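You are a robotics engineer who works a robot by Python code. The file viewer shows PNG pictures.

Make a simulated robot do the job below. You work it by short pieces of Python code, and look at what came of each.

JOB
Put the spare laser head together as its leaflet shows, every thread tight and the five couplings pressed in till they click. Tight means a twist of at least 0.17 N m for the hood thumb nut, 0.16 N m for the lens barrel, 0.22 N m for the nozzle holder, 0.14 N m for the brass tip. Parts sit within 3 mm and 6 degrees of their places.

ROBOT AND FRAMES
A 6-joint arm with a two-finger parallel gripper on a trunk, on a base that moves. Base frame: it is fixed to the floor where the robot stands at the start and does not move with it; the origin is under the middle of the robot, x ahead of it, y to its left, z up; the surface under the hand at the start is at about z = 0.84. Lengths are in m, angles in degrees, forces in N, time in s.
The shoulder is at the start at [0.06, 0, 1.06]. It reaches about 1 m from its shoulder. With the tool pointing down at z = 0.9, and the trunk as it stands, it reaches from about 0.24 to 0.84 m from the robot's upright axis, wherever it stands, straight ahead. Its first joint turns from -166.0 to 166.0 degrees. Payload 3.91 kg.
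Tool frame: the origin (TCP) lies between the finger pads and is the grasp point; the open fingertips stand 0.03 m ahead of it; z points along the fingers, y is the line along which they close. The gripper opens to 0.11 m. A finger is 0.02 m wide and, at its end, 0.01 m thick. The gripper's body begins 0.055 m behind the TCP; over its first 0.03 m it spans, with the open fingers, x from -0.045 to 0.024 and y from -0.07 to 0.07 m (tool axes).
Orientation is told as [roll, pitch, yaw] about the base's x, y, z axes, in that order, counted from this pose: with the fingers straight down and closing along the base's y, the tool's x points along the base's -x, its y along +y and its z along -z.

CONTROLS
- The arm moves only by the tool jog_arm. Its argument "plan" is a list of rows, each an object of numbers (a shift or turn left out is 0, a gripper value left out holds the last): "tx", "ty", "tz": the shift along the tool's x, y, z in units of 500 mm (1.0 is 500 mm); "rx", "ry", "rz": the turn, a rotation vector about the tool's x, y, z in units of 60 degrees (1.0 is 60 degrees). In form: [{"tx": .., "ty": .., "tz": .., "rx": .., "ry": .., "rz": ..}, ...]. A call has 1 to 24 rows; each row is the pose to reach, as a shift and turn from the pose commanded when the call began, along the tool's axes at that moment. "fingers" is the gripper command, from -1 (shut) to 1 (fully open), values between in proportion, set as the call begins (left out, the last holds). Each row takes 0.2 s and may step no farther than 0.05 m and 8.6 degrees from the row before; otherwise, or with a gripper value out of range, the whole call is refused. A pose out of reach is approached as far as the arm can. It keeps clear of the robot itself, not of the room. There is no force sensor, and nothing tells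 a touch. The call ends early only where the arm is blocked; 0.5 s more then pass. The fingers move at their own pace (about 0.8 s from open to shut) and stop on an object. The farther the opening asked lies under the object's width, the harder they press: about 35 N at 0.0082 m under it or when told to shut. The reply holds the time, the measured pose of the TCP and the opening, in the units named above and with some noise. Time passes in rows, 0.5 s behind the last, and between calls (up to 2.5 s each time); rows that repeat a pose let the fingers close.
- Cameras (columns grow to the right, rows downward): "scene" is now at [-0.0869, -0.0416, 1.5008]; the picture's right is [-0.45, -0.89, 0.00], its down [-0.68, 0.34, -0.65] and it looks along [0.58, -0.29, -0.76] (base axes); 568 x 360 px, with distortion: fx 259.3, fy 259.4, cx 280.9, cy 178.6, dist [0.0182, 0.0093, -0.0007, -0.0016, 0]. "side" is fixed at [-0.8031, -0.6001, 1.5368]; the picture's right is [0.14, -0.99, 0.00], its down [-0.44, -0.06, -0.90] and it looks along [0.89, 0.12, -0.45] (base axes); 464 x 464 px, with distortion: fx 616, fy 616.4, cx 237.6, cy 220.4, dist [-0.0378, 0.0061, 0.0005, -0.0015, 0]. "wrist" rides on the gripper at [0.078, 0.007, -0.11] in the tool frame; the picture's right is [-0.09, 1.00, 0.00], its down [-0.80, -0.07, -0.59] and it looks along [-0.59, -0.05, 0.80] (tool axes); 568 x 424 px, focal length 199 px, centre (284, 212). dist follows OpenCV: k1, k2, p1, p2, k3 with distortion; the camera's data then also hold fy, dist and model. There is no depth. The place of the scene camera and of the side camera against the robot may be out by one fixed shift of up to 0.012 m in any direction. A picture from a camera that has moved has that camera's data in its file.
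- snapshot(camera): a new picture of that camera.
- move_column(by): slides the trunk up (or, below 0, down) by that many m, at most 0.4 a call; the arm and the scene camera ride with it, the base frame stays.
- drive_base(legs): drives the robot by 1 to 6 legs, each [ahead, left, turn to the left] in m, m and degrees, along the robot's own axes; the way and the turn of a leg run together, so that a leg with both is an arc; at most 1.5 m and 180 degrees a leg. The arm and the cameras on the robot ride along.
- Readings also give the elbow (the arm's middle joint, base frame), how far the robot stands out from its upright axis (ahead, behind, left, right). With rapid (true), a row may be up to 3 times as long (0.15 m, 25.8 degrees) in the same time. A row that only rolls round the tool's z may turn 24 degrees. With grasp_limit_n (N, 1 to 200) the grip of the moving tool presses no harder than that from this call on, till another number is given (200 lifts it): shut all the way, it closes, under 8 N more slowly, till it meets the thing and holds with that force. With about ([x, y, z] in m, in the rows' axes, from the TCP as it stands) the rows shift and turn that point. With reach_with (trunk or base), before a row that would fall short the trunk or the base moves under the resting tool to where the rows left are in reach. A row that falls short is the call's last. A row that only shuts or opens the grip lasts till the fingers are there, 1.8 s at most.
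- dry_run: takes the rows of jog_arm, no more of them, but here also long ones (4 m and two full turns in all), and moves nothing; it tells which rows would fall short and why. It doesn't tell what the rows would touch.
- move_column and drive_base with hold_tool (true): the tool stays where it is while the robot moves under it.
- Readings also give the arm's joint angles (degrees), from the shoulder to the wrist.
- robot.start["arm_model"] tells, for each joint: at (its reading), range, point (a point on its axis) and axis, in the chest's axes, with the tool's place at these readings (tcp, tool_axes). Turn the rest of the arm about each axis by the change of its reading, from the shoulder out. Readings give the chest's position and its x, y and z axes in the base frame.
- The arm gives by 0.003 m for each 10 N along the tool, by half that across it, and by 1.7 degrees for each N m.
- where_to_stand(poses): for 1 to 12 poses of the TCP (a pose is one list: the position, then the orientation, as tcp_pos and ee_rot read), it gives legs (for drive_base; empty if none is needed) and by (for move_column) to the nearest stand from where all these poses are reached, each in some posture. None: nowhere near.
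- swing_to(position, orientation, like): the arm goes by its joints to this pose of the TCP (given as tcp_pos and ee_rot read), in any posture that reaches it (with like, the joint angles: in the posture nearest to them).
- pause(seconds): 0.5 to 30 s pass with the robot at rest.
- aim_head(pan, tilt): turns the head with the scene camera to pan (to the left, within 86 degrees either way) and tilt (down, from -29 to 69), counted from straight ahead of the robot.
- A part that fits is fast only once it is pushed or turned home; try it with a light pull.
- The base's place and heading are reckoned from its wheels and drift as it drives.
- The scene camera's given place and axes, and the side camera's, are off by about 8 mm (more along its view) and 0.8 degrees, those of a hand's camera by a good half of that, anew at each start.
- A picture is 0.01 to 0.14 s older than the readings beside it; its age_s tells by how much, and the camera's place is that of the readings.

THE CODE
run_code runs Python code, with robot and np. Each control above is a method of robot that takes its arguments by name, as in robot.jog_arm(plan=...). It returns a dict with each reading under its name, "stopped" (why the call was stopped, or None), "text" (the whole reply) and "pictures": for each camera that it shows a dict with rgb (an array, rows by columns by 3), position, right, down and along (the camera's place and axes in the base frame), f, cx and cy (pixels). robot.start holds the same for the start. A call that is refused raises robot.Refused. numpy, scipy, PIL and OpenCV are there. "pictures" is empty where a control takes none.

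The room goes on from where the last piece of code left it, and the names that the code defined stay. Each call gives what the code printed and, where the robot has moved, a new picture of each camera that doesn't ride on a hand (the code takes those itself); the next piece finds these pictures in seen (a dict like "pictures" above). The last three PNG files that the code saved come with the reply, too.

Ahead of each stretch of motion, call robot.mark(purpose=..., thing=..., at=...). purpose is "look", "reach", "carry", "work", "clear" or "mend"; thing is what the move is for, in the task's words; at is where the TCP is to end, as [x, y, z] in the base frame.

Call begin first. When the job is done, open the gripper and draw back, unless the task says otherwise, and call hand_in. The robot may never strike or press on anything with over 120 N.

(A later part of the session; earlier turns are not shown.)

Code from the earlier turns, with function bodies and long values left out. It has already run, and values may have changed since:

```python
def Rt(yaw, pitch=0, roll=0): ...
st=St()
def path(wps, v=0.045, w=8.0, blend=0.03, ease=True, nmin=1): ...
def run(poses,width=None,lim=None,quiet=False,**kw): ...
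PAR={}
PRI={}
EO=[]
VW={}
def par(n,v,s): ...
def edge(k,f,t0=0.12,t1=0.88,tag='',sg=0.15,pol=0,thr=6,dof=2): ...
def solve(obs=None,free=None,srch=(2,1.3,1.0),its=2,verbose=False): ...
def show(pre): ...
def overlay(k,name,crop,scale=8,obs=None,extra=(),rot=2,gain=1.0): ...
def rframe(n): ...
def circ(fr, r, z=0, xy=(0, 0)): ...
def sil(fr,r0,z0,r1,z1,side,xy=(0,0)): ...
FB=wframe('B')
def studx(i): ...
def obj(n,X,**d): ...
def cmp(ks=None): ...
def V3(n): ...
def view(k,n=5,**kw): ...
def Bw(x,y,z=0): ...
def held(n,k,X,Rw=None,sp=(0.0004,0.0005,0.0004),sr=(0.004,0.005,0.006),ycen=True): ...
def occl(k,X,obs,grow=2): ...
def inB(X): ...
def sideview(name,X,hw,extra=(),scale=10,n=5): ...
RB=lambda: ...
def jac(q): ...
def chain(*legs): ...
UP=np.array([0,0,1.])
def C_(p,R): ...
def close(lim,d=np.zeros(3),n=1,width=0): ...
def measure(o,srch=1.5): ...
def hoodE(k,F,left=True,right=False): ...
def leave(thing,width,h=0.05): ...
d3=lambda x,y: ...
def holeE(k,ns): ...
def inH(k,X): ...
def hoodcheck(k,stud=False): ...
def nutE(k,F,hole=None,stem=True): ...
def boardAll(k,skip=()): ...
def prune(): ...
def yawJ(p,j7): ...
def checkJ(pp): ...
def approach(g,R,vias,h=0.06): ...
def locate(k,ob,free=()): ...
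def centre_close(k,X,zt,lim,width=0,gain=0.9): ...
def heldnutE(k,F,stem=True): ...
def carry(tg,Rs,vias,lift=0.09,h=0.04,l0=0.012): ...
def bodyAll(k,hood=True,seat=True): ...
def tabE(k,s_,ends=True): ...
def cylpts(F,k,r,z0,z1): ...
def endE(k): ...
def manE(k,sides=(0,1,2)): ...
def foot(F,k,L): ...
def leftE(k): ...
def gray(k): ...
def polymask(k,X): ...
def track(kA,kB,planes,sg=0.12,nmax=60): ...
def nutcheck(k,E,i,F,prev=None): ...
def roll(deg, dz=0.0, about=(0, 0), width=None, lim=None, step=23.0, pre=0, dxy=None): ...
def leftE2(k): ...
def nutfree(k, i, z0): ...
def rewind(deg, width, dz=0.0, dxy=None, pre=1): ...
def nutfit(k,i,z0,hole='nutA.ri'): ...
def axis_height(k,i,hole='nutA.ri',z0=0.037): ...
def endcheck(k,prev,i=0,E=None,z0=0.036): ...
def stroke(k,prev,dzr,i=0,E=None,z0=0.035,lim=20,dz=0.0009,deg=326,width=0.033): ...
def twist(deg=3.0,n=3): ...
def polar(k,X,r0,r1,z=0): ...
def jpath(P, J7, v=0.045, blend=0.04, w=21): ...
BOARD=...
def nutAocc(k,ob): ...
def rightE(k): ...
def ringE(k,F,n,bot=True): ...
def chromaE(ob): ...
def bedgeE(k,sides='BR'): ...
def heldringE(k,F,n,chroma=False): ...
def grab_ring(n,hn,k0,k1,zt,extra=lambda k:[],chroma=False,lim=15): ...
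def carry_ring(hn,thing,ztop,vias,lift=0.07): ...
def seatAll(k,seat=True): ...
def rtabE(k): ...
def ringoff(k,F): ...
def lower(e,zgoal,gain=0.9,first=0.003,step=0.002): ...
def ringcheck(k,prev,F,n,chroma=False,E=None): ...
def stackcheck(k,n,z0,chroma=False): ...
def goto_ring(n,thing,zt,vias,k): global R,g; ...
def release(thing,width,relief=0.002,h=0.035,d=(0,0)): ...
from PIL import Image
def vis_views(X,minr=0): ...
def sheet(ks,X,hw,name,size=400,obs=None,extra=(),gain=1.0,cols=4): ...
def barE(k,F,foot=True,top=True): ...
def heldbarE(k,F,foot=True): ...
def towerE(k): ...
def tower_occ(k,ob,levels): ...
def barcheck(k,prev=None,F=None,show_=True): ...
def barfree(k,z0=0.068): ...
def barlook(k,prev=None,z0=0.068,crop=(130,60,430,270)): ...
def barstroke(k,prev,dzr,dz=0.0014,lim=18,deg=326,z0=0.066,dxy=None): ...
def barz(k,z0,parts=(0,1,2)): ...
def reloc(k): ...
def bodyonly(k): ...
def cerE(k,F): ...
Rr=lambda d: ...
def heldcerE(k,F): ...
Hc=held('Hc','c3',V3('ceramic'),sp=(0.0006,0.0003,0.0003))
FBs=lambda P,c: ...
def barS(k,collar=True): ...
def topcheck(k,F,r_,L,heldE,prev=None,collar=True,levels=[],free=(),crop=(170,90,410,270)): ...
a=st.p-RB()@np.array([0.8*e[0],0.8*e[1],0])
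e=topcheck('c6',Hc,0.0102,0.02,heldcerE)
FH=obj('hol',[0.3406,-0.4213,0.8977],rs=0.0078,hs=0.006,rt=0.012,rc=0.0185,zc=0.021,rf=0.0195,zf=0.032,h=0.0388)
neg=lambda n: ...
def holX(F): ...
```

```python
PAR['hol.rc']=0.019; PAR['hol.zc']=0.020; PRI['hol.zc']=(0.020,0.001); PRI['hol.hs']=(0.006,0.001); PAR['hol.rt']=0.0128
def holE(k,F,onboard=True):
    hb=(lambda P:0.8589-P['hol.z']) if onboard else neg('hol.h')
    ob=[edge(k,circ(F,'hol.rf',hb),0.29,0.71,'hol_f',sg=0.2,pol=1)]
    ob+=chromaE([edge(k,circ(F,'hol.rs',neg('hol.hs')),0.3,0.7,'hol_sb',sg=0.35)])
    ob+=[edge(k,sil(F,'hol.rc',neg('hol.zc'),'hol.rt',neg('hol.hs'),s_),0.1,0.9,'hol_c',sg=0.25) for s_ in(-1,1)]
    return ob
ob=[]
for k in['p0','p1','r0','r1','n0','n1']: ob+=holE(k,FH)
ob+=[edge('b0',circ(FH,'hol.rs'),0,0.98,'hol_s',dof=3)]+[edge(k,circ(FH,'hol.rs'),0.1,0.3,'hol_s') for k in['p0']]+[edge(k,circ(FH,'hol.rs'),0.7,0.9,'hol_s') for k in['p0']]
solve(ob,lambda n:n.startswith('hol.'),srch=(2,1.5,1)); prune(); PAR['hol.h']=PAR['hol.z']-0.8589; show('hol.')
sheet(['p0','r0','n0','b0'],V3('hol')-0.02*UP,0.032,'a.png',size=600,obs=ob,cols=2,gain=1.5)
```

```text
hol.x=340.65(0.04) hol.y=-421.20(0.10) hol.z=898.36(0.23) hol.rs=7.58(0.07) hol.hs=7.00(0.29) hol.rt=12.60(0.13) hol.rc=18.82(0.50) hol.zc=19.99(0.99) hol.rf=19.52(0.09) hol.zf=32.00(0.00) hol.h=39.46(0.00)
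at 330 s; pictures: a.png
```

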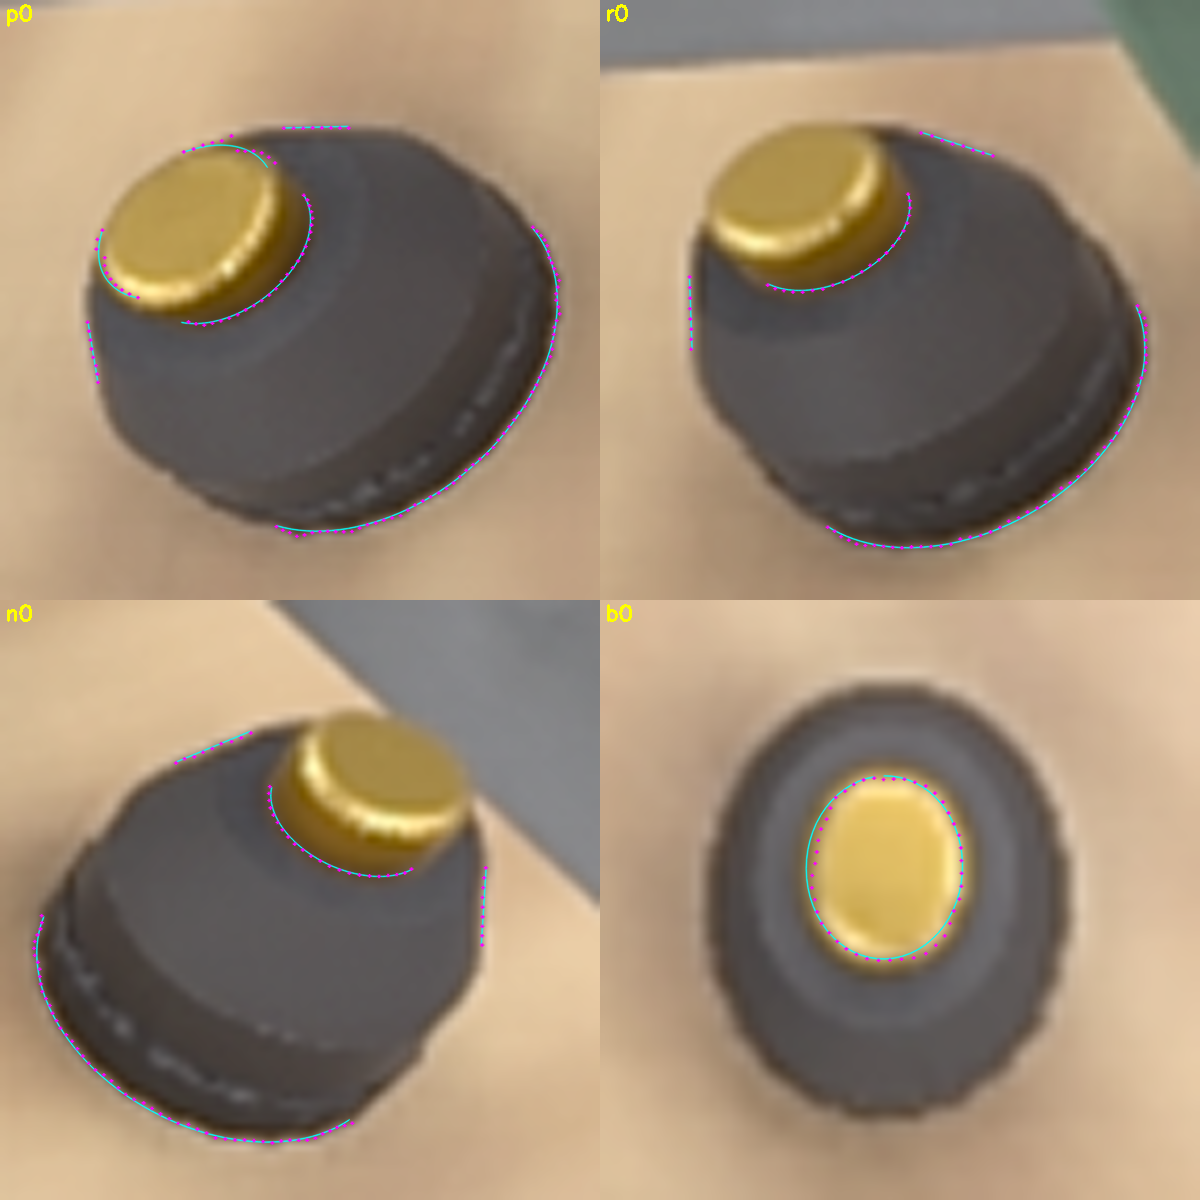

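```python
release('ceramic insert',0.054,0.0005,h=0.028,d=(0,0))
k='c7'; view(k); ob=towerE(k); tower_occ(k,ob,[(.0275,0,.066),(.0105,.064,.087)]); o2=barS(k); tower_occ(k,o2[:1],[(.015,.064,.073),(.0105,.064,.087)]); locate(k,ob+o2)
for a,v,sg in zip('xyz',Bw('B.c',0,0.085),(.0004,.0004,.003)): par('Tc.'+a,v,sg)
ho=heldcerE(k,rframe('Tc')); solve(ho,lambda m:m.startswith('Tc.'),srch=(3,2,1)); print('insert top',(inB(V3('Tc'))-[PAR['B.c'],0,0])*1e3)
overlay(k,'a.png',(190,80,390,250),6,obs=ob+o2+ho,gain=1.0); EO[:]=[o for o in EO if not any(o is h for h in ho)]
sideview('b.png',Bw('B.c',0,0.05),28,scale=12,n=6);
```

```text
t 331.8 cmd [ 0.4218 -0.1557  1.0536] err mm [-1.2  1.1  3.7] rot [ 0.14  0.17 -0.15] w 0.0544 J7 -159.9 stop None
c7 true-cmd [-1.5  1.6  1.9] [0.17 0.19 0.03] read-cmd [-1.2  1.1  3.7] cam-cmd [-1.6  3.3  1. ]
insert top [-0.5687 -0.1594 85.2082]
at 332 s; pictures: scene, side, a.png, b.png
```

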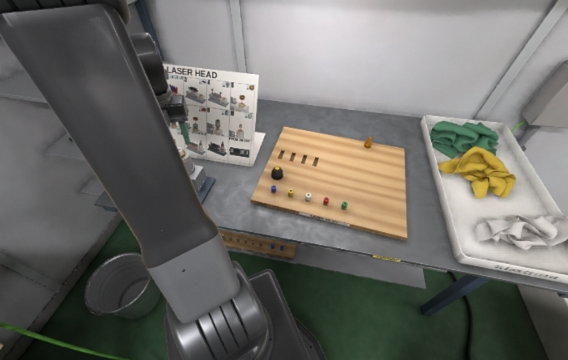

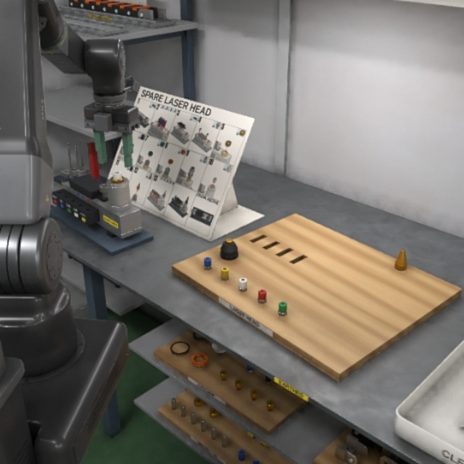

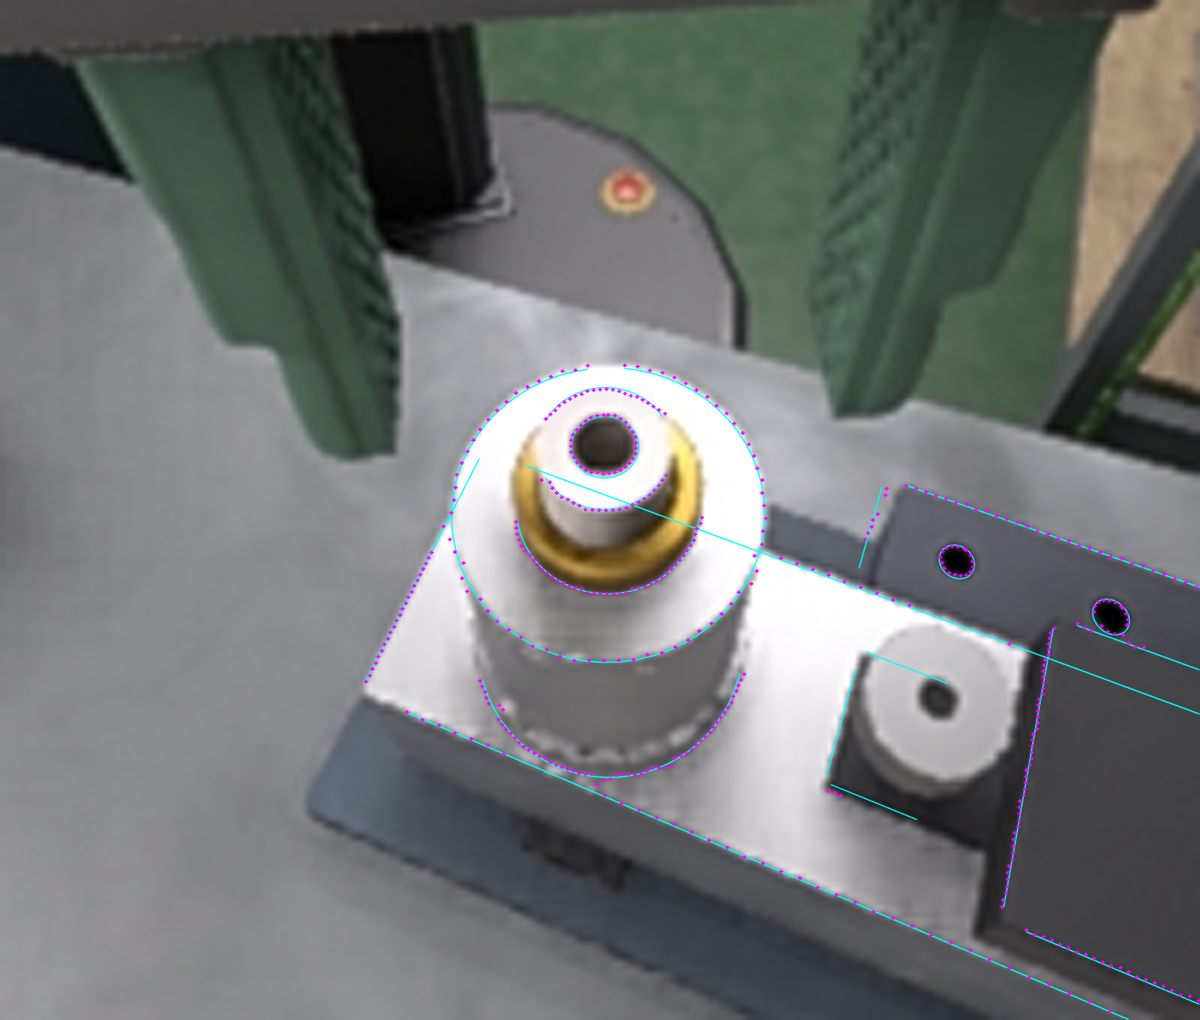

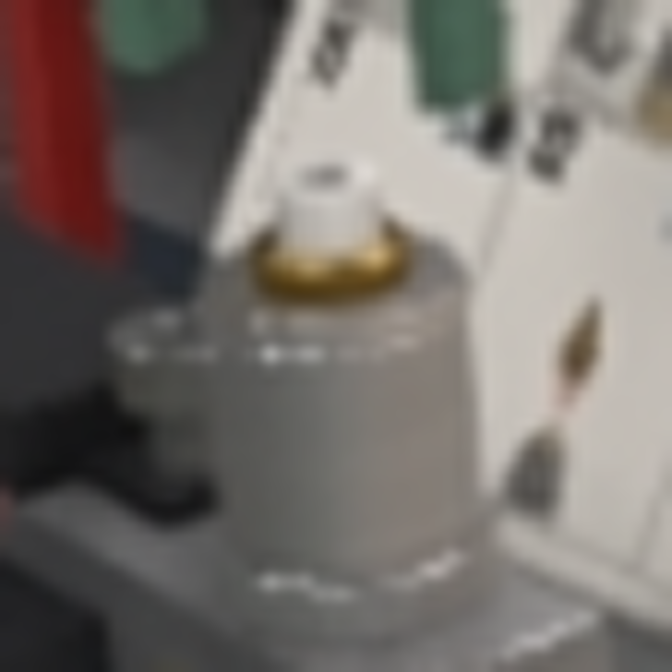

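```python
g=V3('hol')+0.001*UP; R=Rt(yawJ(g,-160))
robot.mark(purpose='reach',thing='nozzle holder',at=g.tolist())
pp=chain(lambda:jpath([[0.39,-0.255,1.045],C_(g+0.06*UP,R)[0],C_(g+0.016*UP,R)[0]],[-160]*3,w=8),lambda:path([C_(g,R)],v=0.008,ease=False))
run(checkJ(pp))
k='h0'; view(k); ob=boardAll(k)+bedgeE(k,'F'); occl(k,cylpts(FH,k,.02,0,-.039),ob); ho=holE(k,FH); locate(k,ob+ho)
print(inH(k,V3('hol'))*1e3); overlay(k,'a.png',(0,0,568,270),3,gain=1.2);
```

```text
rows 11 J7 -160.0 -160.0 J3 min 88.0
t 335.0 cmd [ 0.3412 -0.4209  0.899 ] err mm [-1.8  0.1 -0.1] rot [0.14 0.14 0.04] w 0.0544 J7 -160.2 stop None
h0 true-cmd [-2.8 -0.4  0.6] [ 0.08 -0.04 -0.05] read-cmd [-1.8  0.1 -0.1] cam-cmd [-2.5  0.7  0.9]
[ 1.4858 -1.7032  1.1769]
at 335 s; pictures: scene, side, a.png
```

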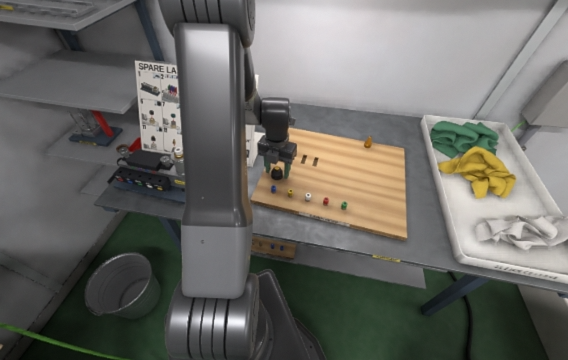

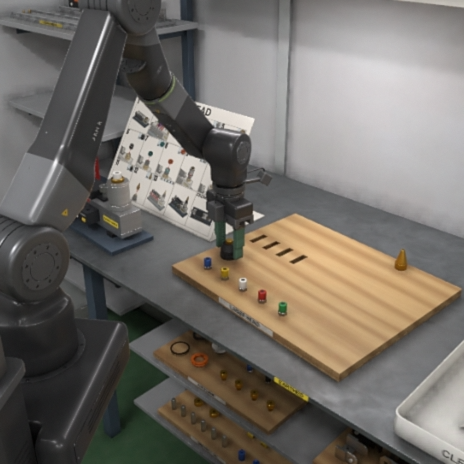

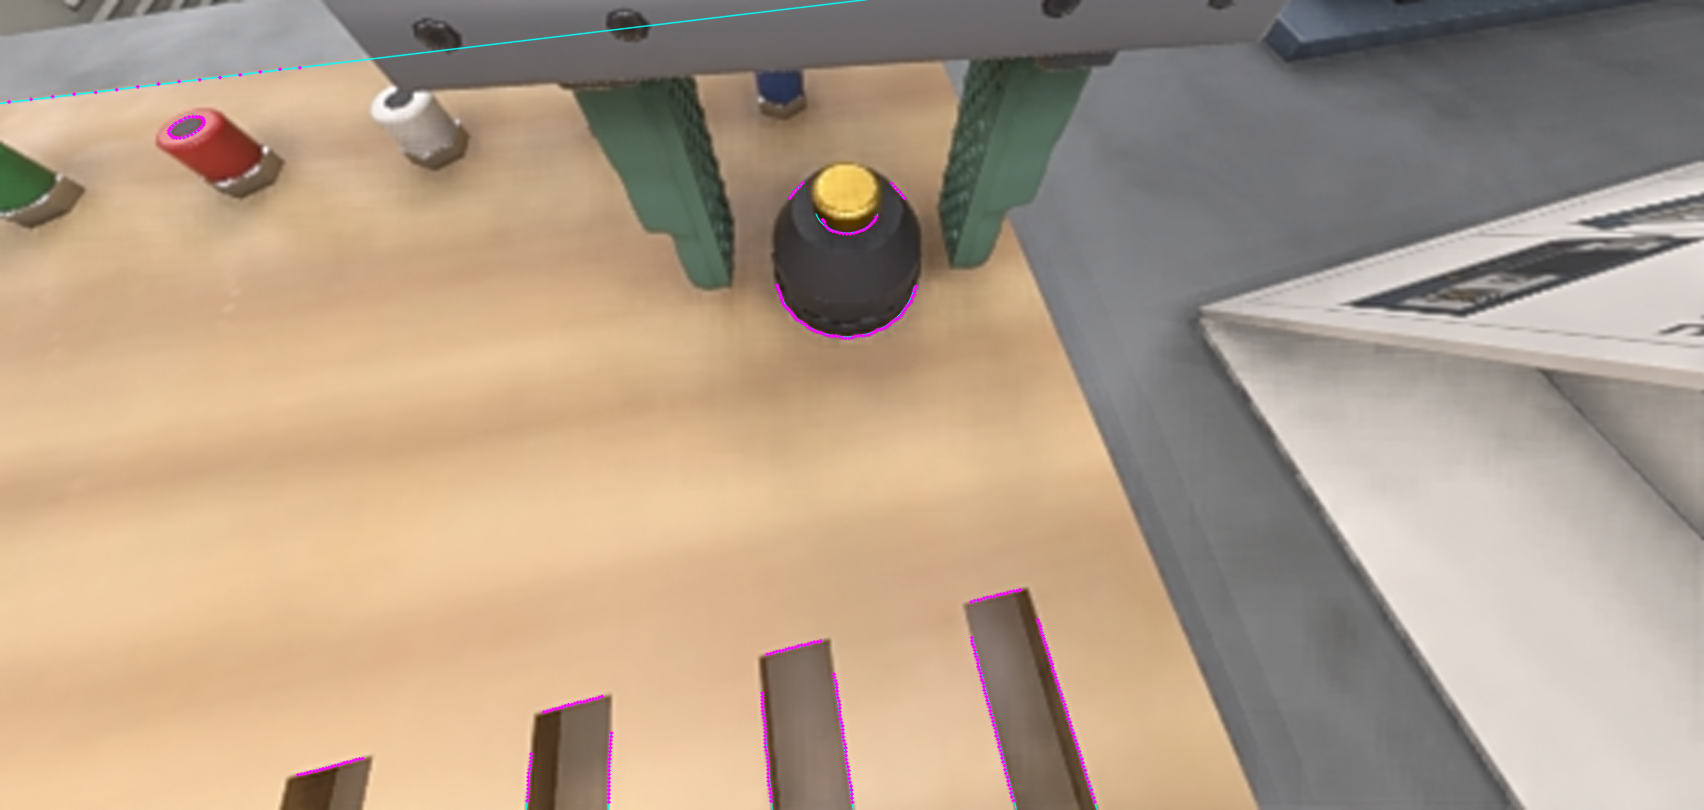

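```python
q=inH('h0',V3('hol')); d=st.R@np.array([0.85*q[0],0.85*q[1],q[2]-0.0008]); r=close(22,d,n=3)
k='h1'; view(k); ob=boardAll(k)+bedgeE(k,'F'); occl(k,cylpts(FH,k,.02,0,-.039),ob); solve(ob,lambda m:m.startswith(k+'.'),srch=(3,2,1))
ob+=track('h0',k,[BOARD],sg=0.2); solve(ob,lambda m:m.startswith(k+'.'),srch=(1,)); prune(); cmp([k]); VW[k]['contact']=True
Hh=held('Hh',k,V3('hol'),sp=(0.0006,0.0003,0.0003)); show('Hh')
def heldholE(k,F):
    ob=[edge(k,circ(F,'hol.rf',neg('hol.h')),0.32,0.68,'hol_f',sg=0.2,pol=1),edge(k,circ(F,'hol.rs'),0.12,0.88,'hol_s',sg=0.25,dof=3)]
    ob+=[edge(k,sil(F,'hol.rc',neg('hol.zc'),'hol.rt',neg('hol.hs'),s_),0.1,0.9,'hol_c',sg=0.25) for s_ in(-1,1)]
    for o in ob:o['nomask']=True
    return ob
ho=heldholE(k,Hh); solve([ho[0]]+ho[2:],lambda m:m.startswith('Hh.'),srch=(1.5,1)); show('Hh'); measure(ho[1],1.5)
overlay(k,'b.png',(245,140,335,230),9,gain=1.4);
```

```text
t 336.1 cmd [ 0.3431 -0.4208  0.8986] err mm [-1.9 -0.1  0.2] rot [0.14 0.14 0.04] w 0.0368 J7 -160.1 stop None
h1 true-cmd [-1.9 -0.2  0.4] [ 0.12  0.1  -0.04] read-cmd [-1.9 -0.1  0.2] cam-cmd [-2.5  1.   0.6]
Hh.x=-0.23(0.00) Hh.y=0.00(0.00) Hh.z=0.61(0.00) Hh.rx=0.00(0.00) Hh.ry=0.15(0.00) Hh.rz=0.00(0.00)
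Hh.x=-0.27(0.23) Hh.y=0.05(0.13) Hh.z=0.42(0.25) Hh.rx=-0.01(0.21) Hh.ry=0.23(0.27) Hh.rz=0.00(0.34)
at 336 s; pictures: scene, side, b.png
```

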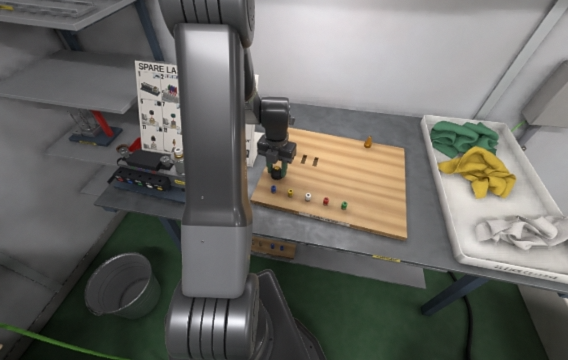

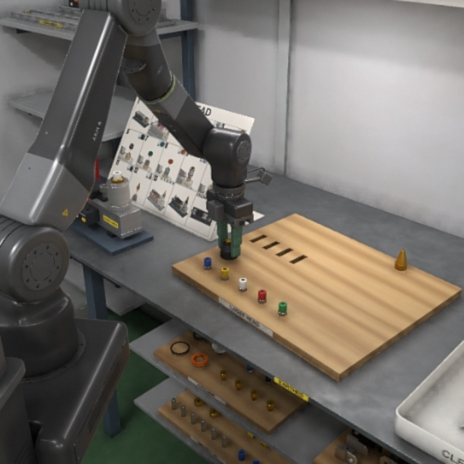

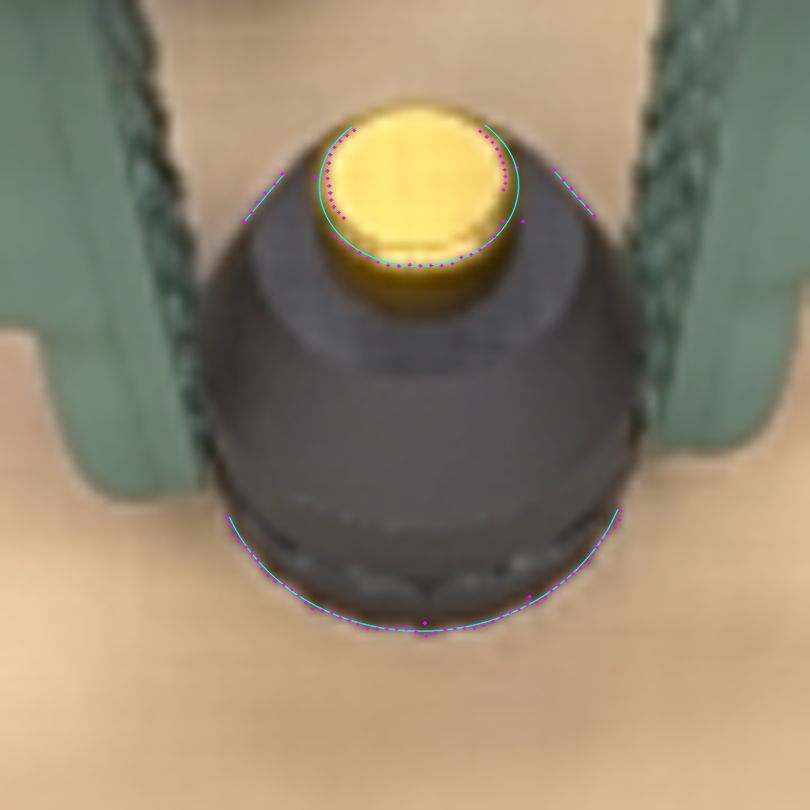

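```python
tg0=Bw('B.c',0,0.0785+PAR['hol.h']); Rs=Rt(yawJ(tg0,-160)); tg=tg0-Rs@V3('Hh')
robot.mark(purpose='carry',thing='nozzle holder',at=(tg-0.010*UP).tolist())
p0=st.p.copy()
pp=chain(lambda:path([(p0+0.012*UP,st.R)],v=0.012,ease=False),
 lambda:jpath([p0+0.075*UP,[0.385,-0.27,1.075],tg+0.04*UP,C_(tg+0.016*UP,Rs)[0]],[-160]*4,w=8),
 lambda:path([C_(tg,Rs)],v=0.0055,ease=False))
run(checkJ(pp))
heldholE0=heldholE
def heldholE(k,F):
    ob=heldholE0(k,F); EO[:]=[o for o in EO if o is not ob[1]]; return [ob[0]]+ob[2:]
e=topcheck('h2',Hh,0.020,PAR['hol.h'],heldholE,collar=False)
```

```text
rows 14 J7 -160.0 -160.0 J3 min 85.0
t 340.0 cmd [ 0.4219 -0.1546  1.0389] err mm [-1.1 -1.4  1.6] rot [ 0.28  0.35 -0.25] w 0.0364 J7 -160.0 stop None
h2 true-cmd [-1.  -1.   1.7] [ 0.18  0.3  -0.16] read-cmd [-1.1 -1.4  1.6] cam-cmd [-2.2  0.6  1.7]
held residuals [np.float64(-0.38), np.float64(0.32), np.float64(-0.28)] tower [np.float64(0.01), np.float64(0.11)]
h2 foot [-0.6379  0.1072 79.7924] [-0.04 -0.14]
at 340 s; pictures: scene, side, a.png
```

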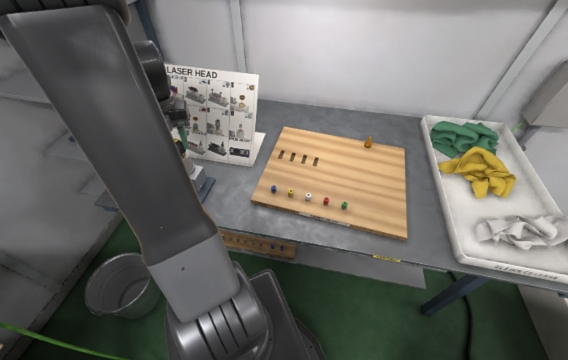

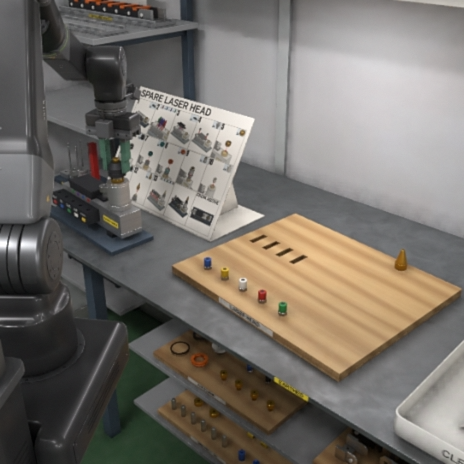

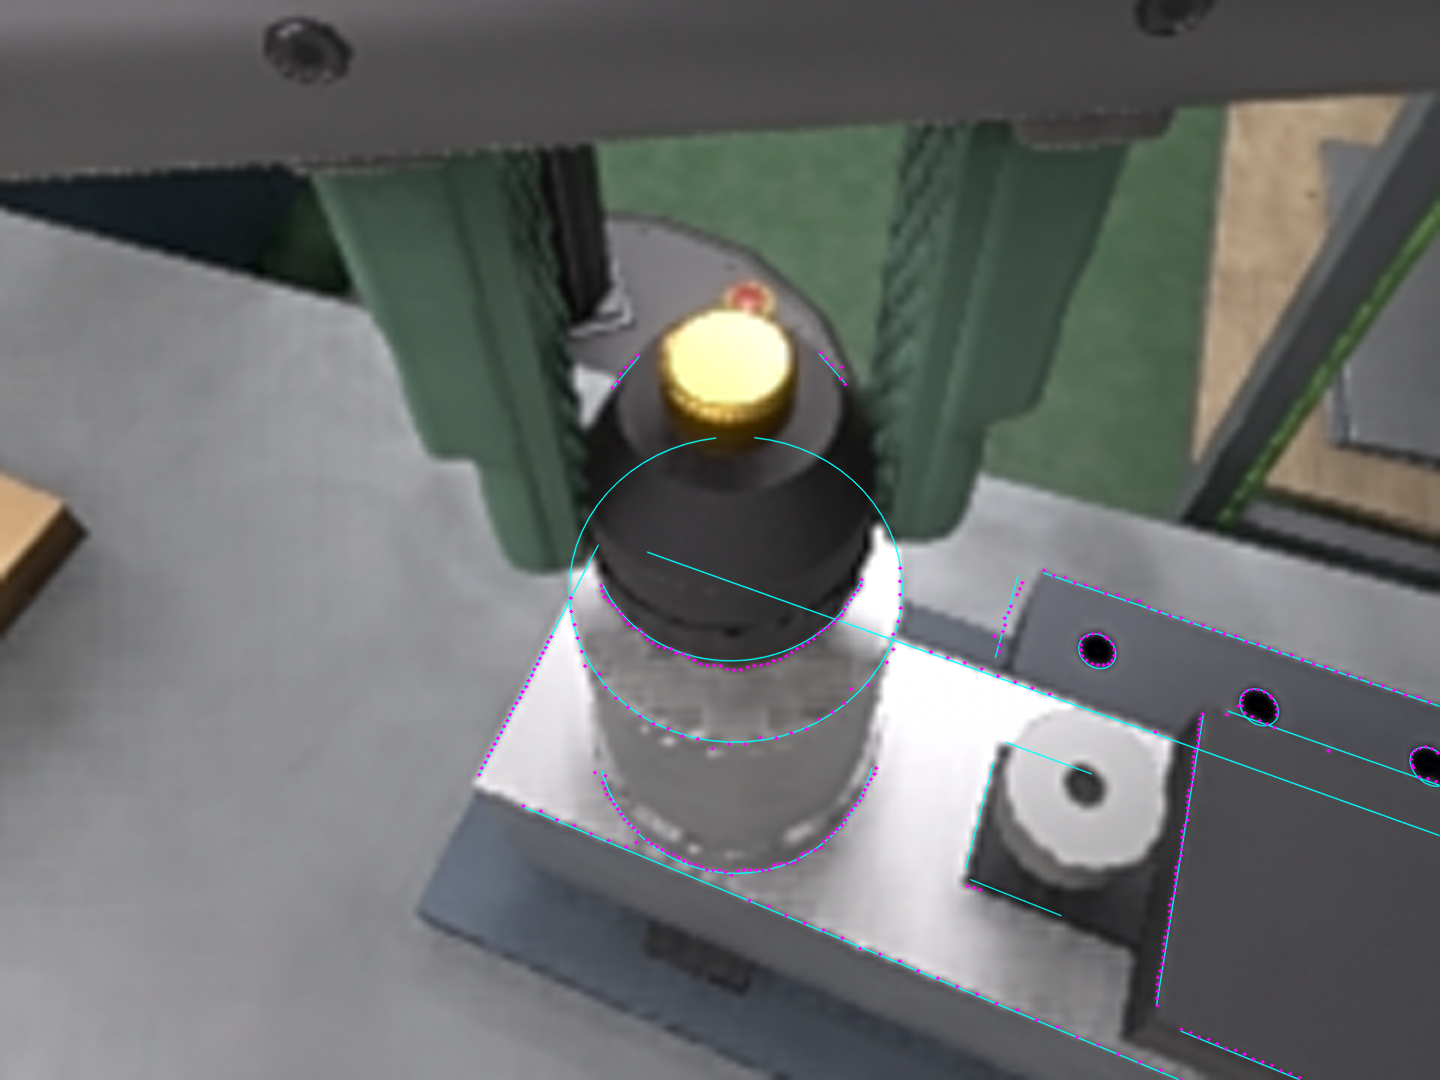

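```python
a=overlay('h1',None,(255,150,325,225),10,obs=[],gain=1.4);b=overlay('h2',None,(255,150,325,225),10,obs=[],gain=1.4)
Image.fromarray(np.hstack([a,b])).save('b.png')
lower(e,0.0665,gain=0.9,first=0.004,step=0.0022)
e=topcheck('h3',Hh,0.020,PAR['hol.h'],heldholE,collar=False)
```

```text
t 341.7 cmd [ 0.4223 -0.1542  1.0256] err mm [-0.6  0.6  3.7] rot [-0.06  0.22 -0.35] w 0.0361 J7 -159.7 stop None
h3 true-cmd [-1.3 -0.7  4. ] [-0.05  0.22 -0.15] read-cmd [-0.6  0.6  3.7] cam-cmd [-1.5 -1.1  4. ]
held residuals [np.float64(-0.1), np.float64(0.28), np.float64(-0.47)] tower [np.float64(0.01), np.float64(0.17)]
h3 foot [-0.0336  0.2324 68.8474] [0.08 0.07]
at 342 s; pictures: scene, side, b.png, a.png
```

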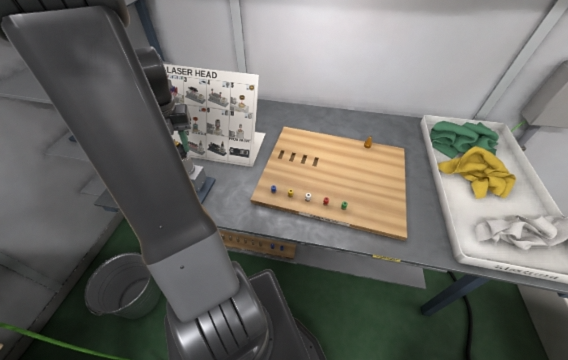

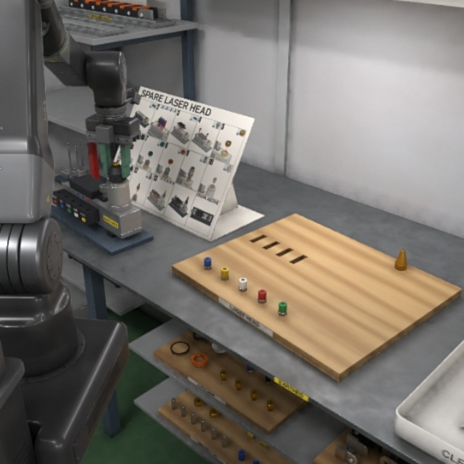

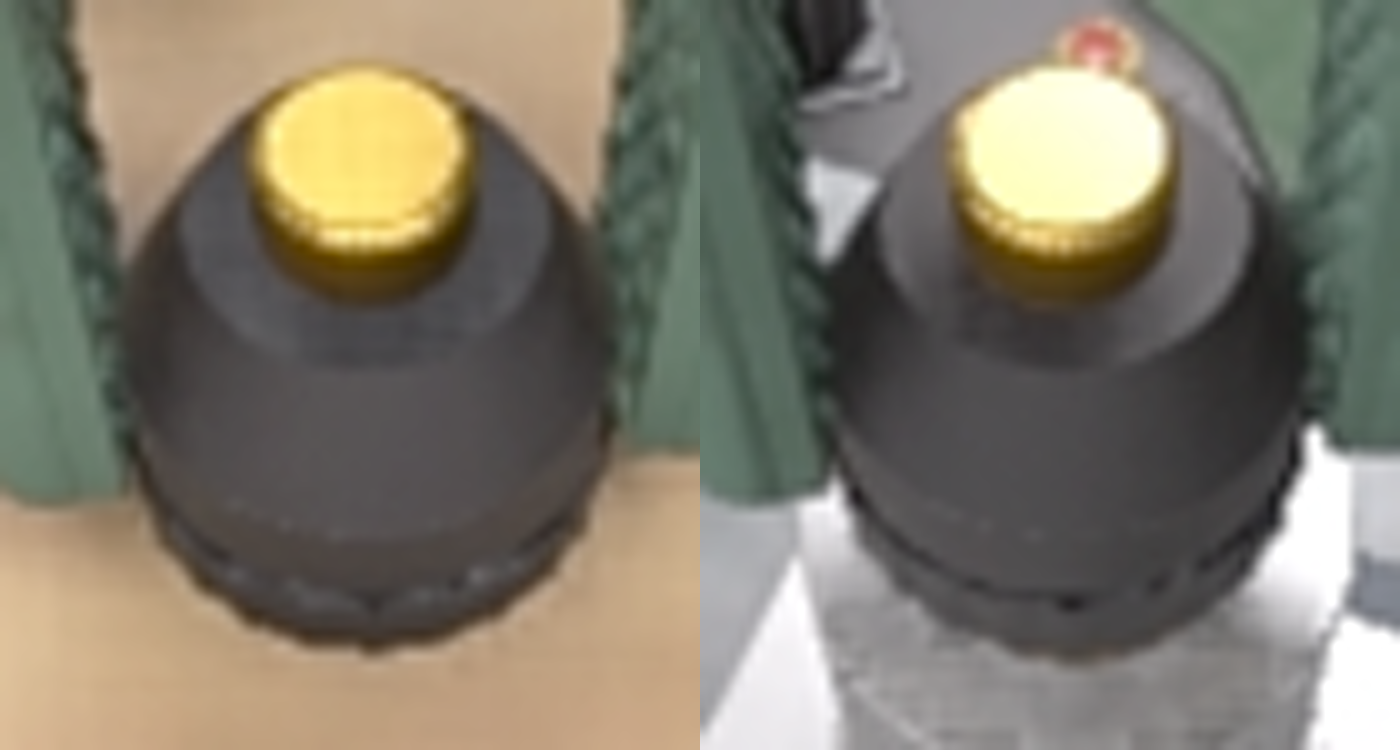

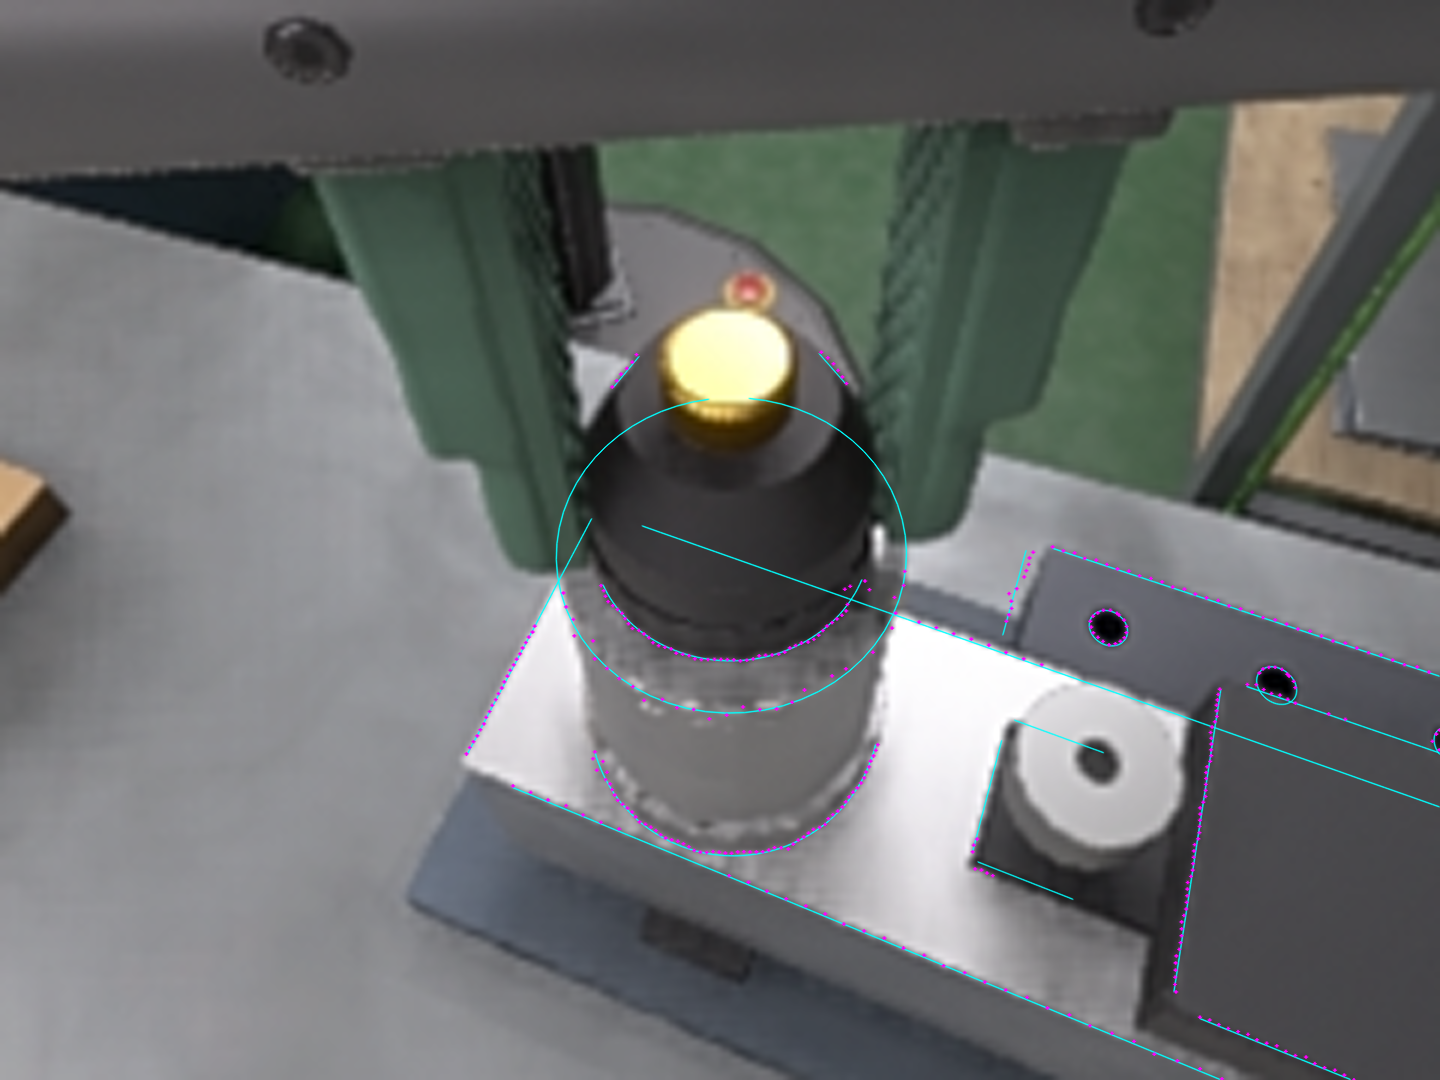

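```python
robot.mark(purpose='work',thing='nozzle holder',at=(st.p-0.003*UP).tolist())
def holz(k,z0):
    out=[]; allo=[]
    for j in range(3):
        n='Hz%d'%j+k; X=Bw(PAR['B.c']+PAR['S.x'],PAR['S.y'],z0+PAR['hol.h'])
        for a,v,sg in zip('xyz',X,(1e-6,1e-6,.003)): par(n+'.'+a,v,sg)
        F=rframe(n)
        ho=[[edge(k,circ(F,'hol.rf',neg('hol.h')),0.33,0.67,'hol_f',sg=0.2,pol=1)],
            chromaE([edge(k,circ(F,'hol.rs',neg('hol.hs')),0.33,0.67,'hol_sb',sg=0.3)]),
            chromaE([edge(k,circ(F,'hol.rs'),-0.15,0.15,'hol_st',sg=0.3)])][j]
        for o in ho:o['nomask']=True
        try: solve(ho,lambda m:m.startswith(n+'.'),srch=(2.5,1.5,1))
        except Exception as ex: print('no edge',j)
        EO[:]=[o for o in EO if not any(o is h for h in ho)]; allo+=ho
        out.append(inB(V3(n))[2]-PAR['hol.h'])
    print(k,'holder foot by foot/stub foot/stub top',np.round(np.array(out)*1e3,2),'axis in hand',np.round(inH(k,Bw(PAR['B.c']+PAR['S.x'],PAR['S.y'],np.median(out)+PAR['hol.h']))*1e3,2)); return np.median(out),allo
def hollook(k,z0,levels=[(.02,.064,.09),(.013,.09,.109)]):
    view(k); ob=[o for o in towerE(k) if o['tag'] not in('ht_s','man_r')]+[edge(k,circ(FB,'nutA.ri',0.0341,(studx(1),0)),0,0.98,'nh',pol=1,dof=3)]; tower_occ(k,ob,[(.0275,0,.066)]+levels); o2=barS(k,False); tower_occ(k,o2[:1],levels); ob+=o2
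    solve(ob,lambda m:m.startswith(k+'.'),srch=(3,2,1)); prune(); cmp([k]); VW[k]['contact']=True
    z,ho=holz(k,z0); overlay(k,'a.png',(170,70,410,270),5,obs=ob+ho,gain=1.2); return z
holz('h3',0.0688)
roll(325,dz=0.0,about=(-0.0002,0.0))
z=hollook('h4',0.068)
```

```text
h3 holder foot by foot/stub foot/stub top [69.2  69.41 70.06] axis in hand [-0.03  0.19 -0.14]
t 345.1 roll 325 cmd [ 0.4223 -0.1541  1.0256] err mm [-0.2  1.7  3.1] rot [0.05 0.13 0.15] w 0.0361 J7 164.8 stop None
h4 true-cmd [-1.  -0.7  2.9] [0.06 0.15 0.32] read-cmd [-0.2  1.7  3.1] cam-cmd [-1.5  0.3  4.3]
h4 holder foot by foot/stub foot/stub top [66.92 67.68 67.87] axis in hand [-0.36  0.11  0.41]
at 345 s; pictures: scene, side, a.png
```

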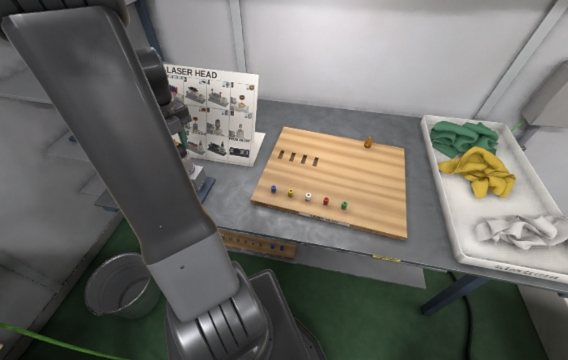

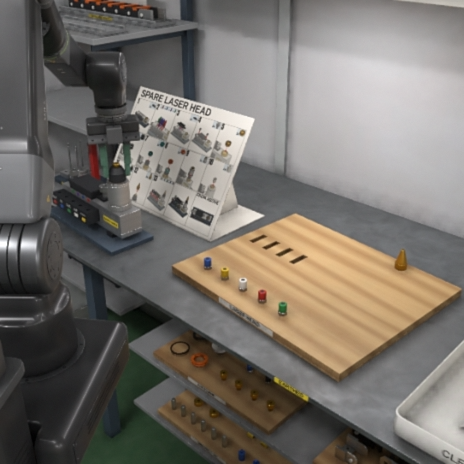

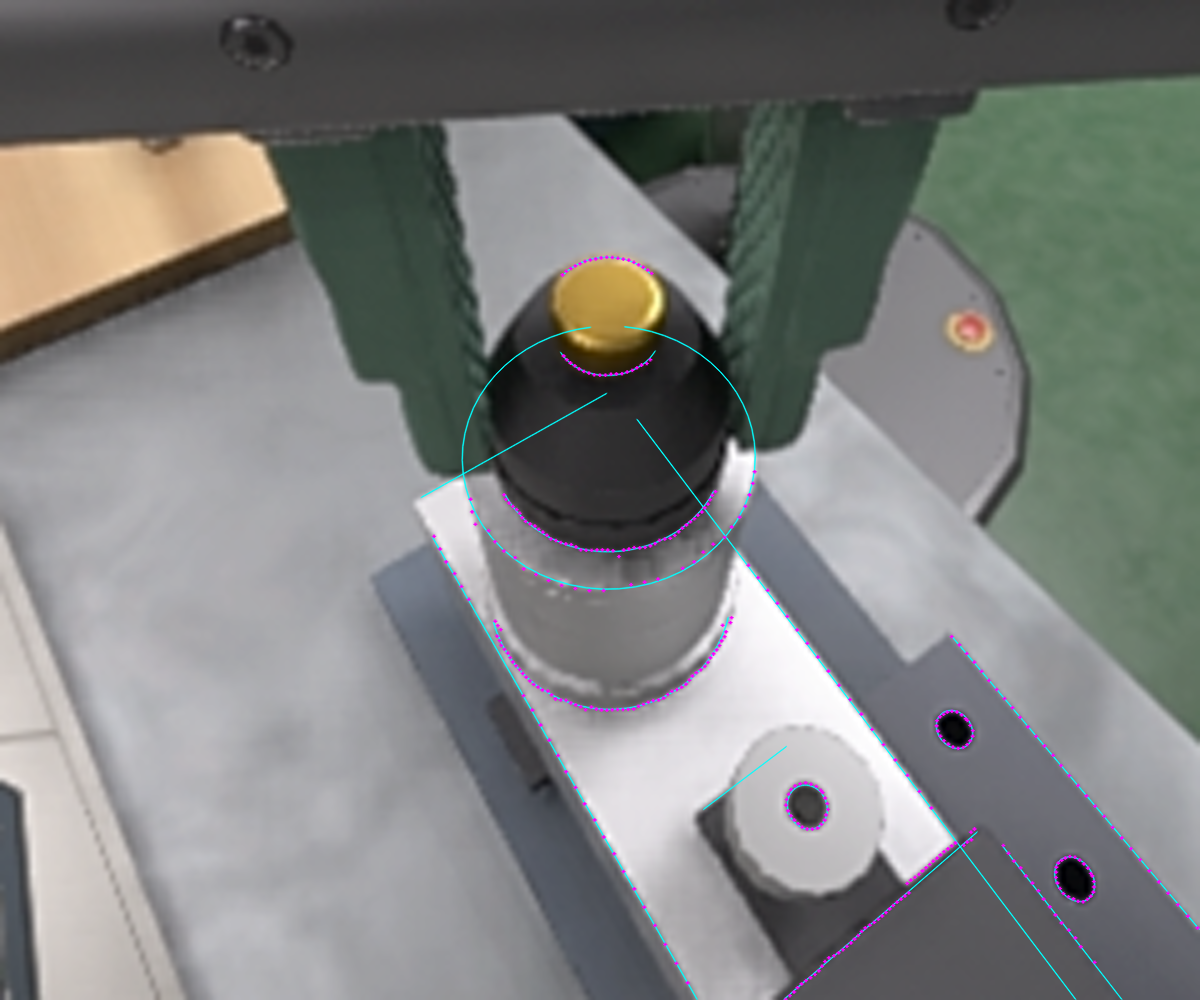

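```python
def holstroke(k,dzr,z0,dz=0.0009,lim=22,deg=326,dxy=None):
    rewind(deg,0.048,dz=dzr,pre=1,dxy=dxy)
    roll(deg,dz=dz,width=0,lim=lim,pre=2)
    return hollook(k,z0)
z=holstroke('h5',-0.0018,0.0665)
```

```text
t 348.8 rewind cmd [ 0.4223 -0.1541  1.0274] err mm [-0.   1.3  0.3] w 0.0483 J7 -160.8 stop None
t 353.2 roll 326 cmd [ 0.4223 -0.1541  1.0265] err mm [-1.6 -0.3  1.1] rot [ 0.13 -0.05 -0.15] w 0.0365 J7 165.1 stop None
h5 true-cmd [-1.2 -0.7  0.2] [ 0.1  -0.07  0.03] read-cmd [-1.6 -0.3  1.1] cam-cmd [-2.9  0.6  0.2]
h5 holder foot by foot/stub foot/stub top [66.2  66.74 67.03] axis in hand [-0.19  0.24 -0.41]
at 353 s; pictures: scene, side, a.png
```

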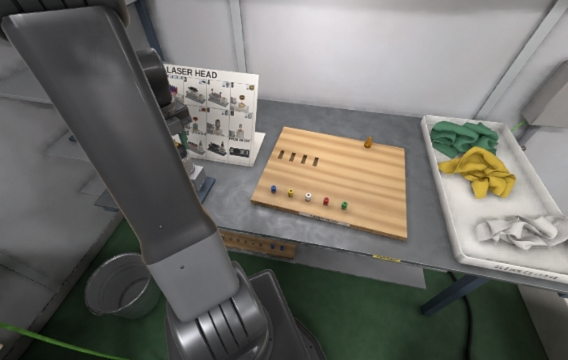

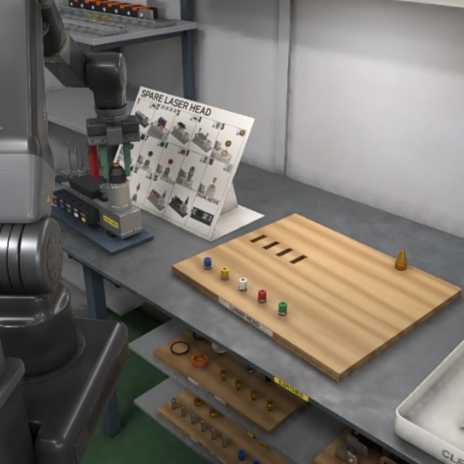

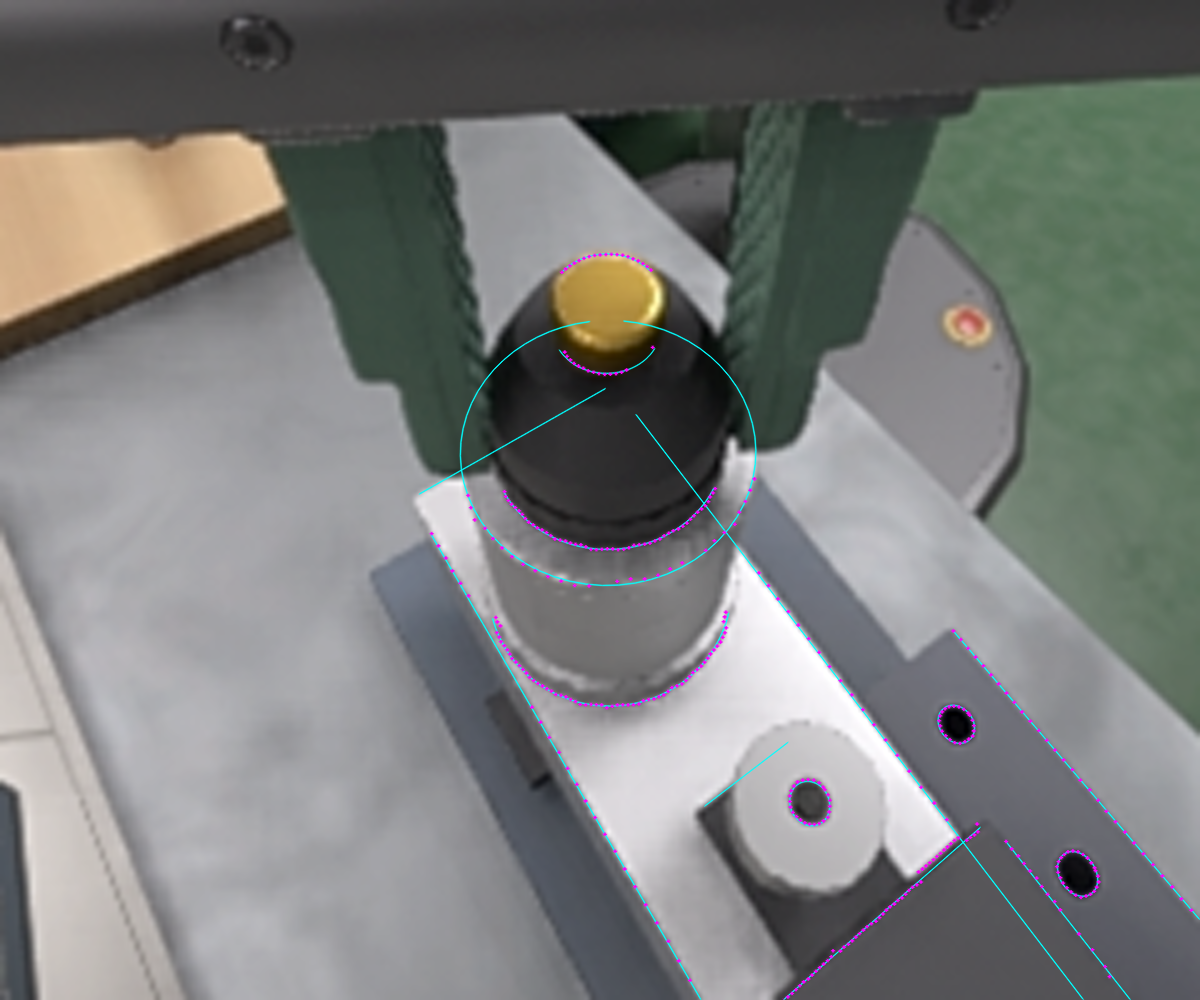

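```python
z=holstroke('h6',-0.0006,0.0658)
```

```text
t 357.3 rewind cmd [ 0.4223 -0.1541  1.0271] err mm [-0.7  1.9  1.4] w 0.0484 J7 -160.9 stop None
t 361.8 roll 326 cmd [ 0.4223 -0.1541  1.0262] err mm [-1.1  0.2  1. ] rot [ 0.03  0.45 -0.05] w 0.0369 J7 165.0 stop None
h6 true-cmd [-1.2 -0.8  1. ] [0.01 0.44 0.12] read-cmd [-1.1  0.2  1. ] cam-cmd [-1.5  0.3  0.8]
h6 holder foot by foot/stub foot/stub top [65.54 65.87 66.18] axis in hand [-0.16  0.16  0.99]
at 362 s; pictures: scene, side, a.png
```

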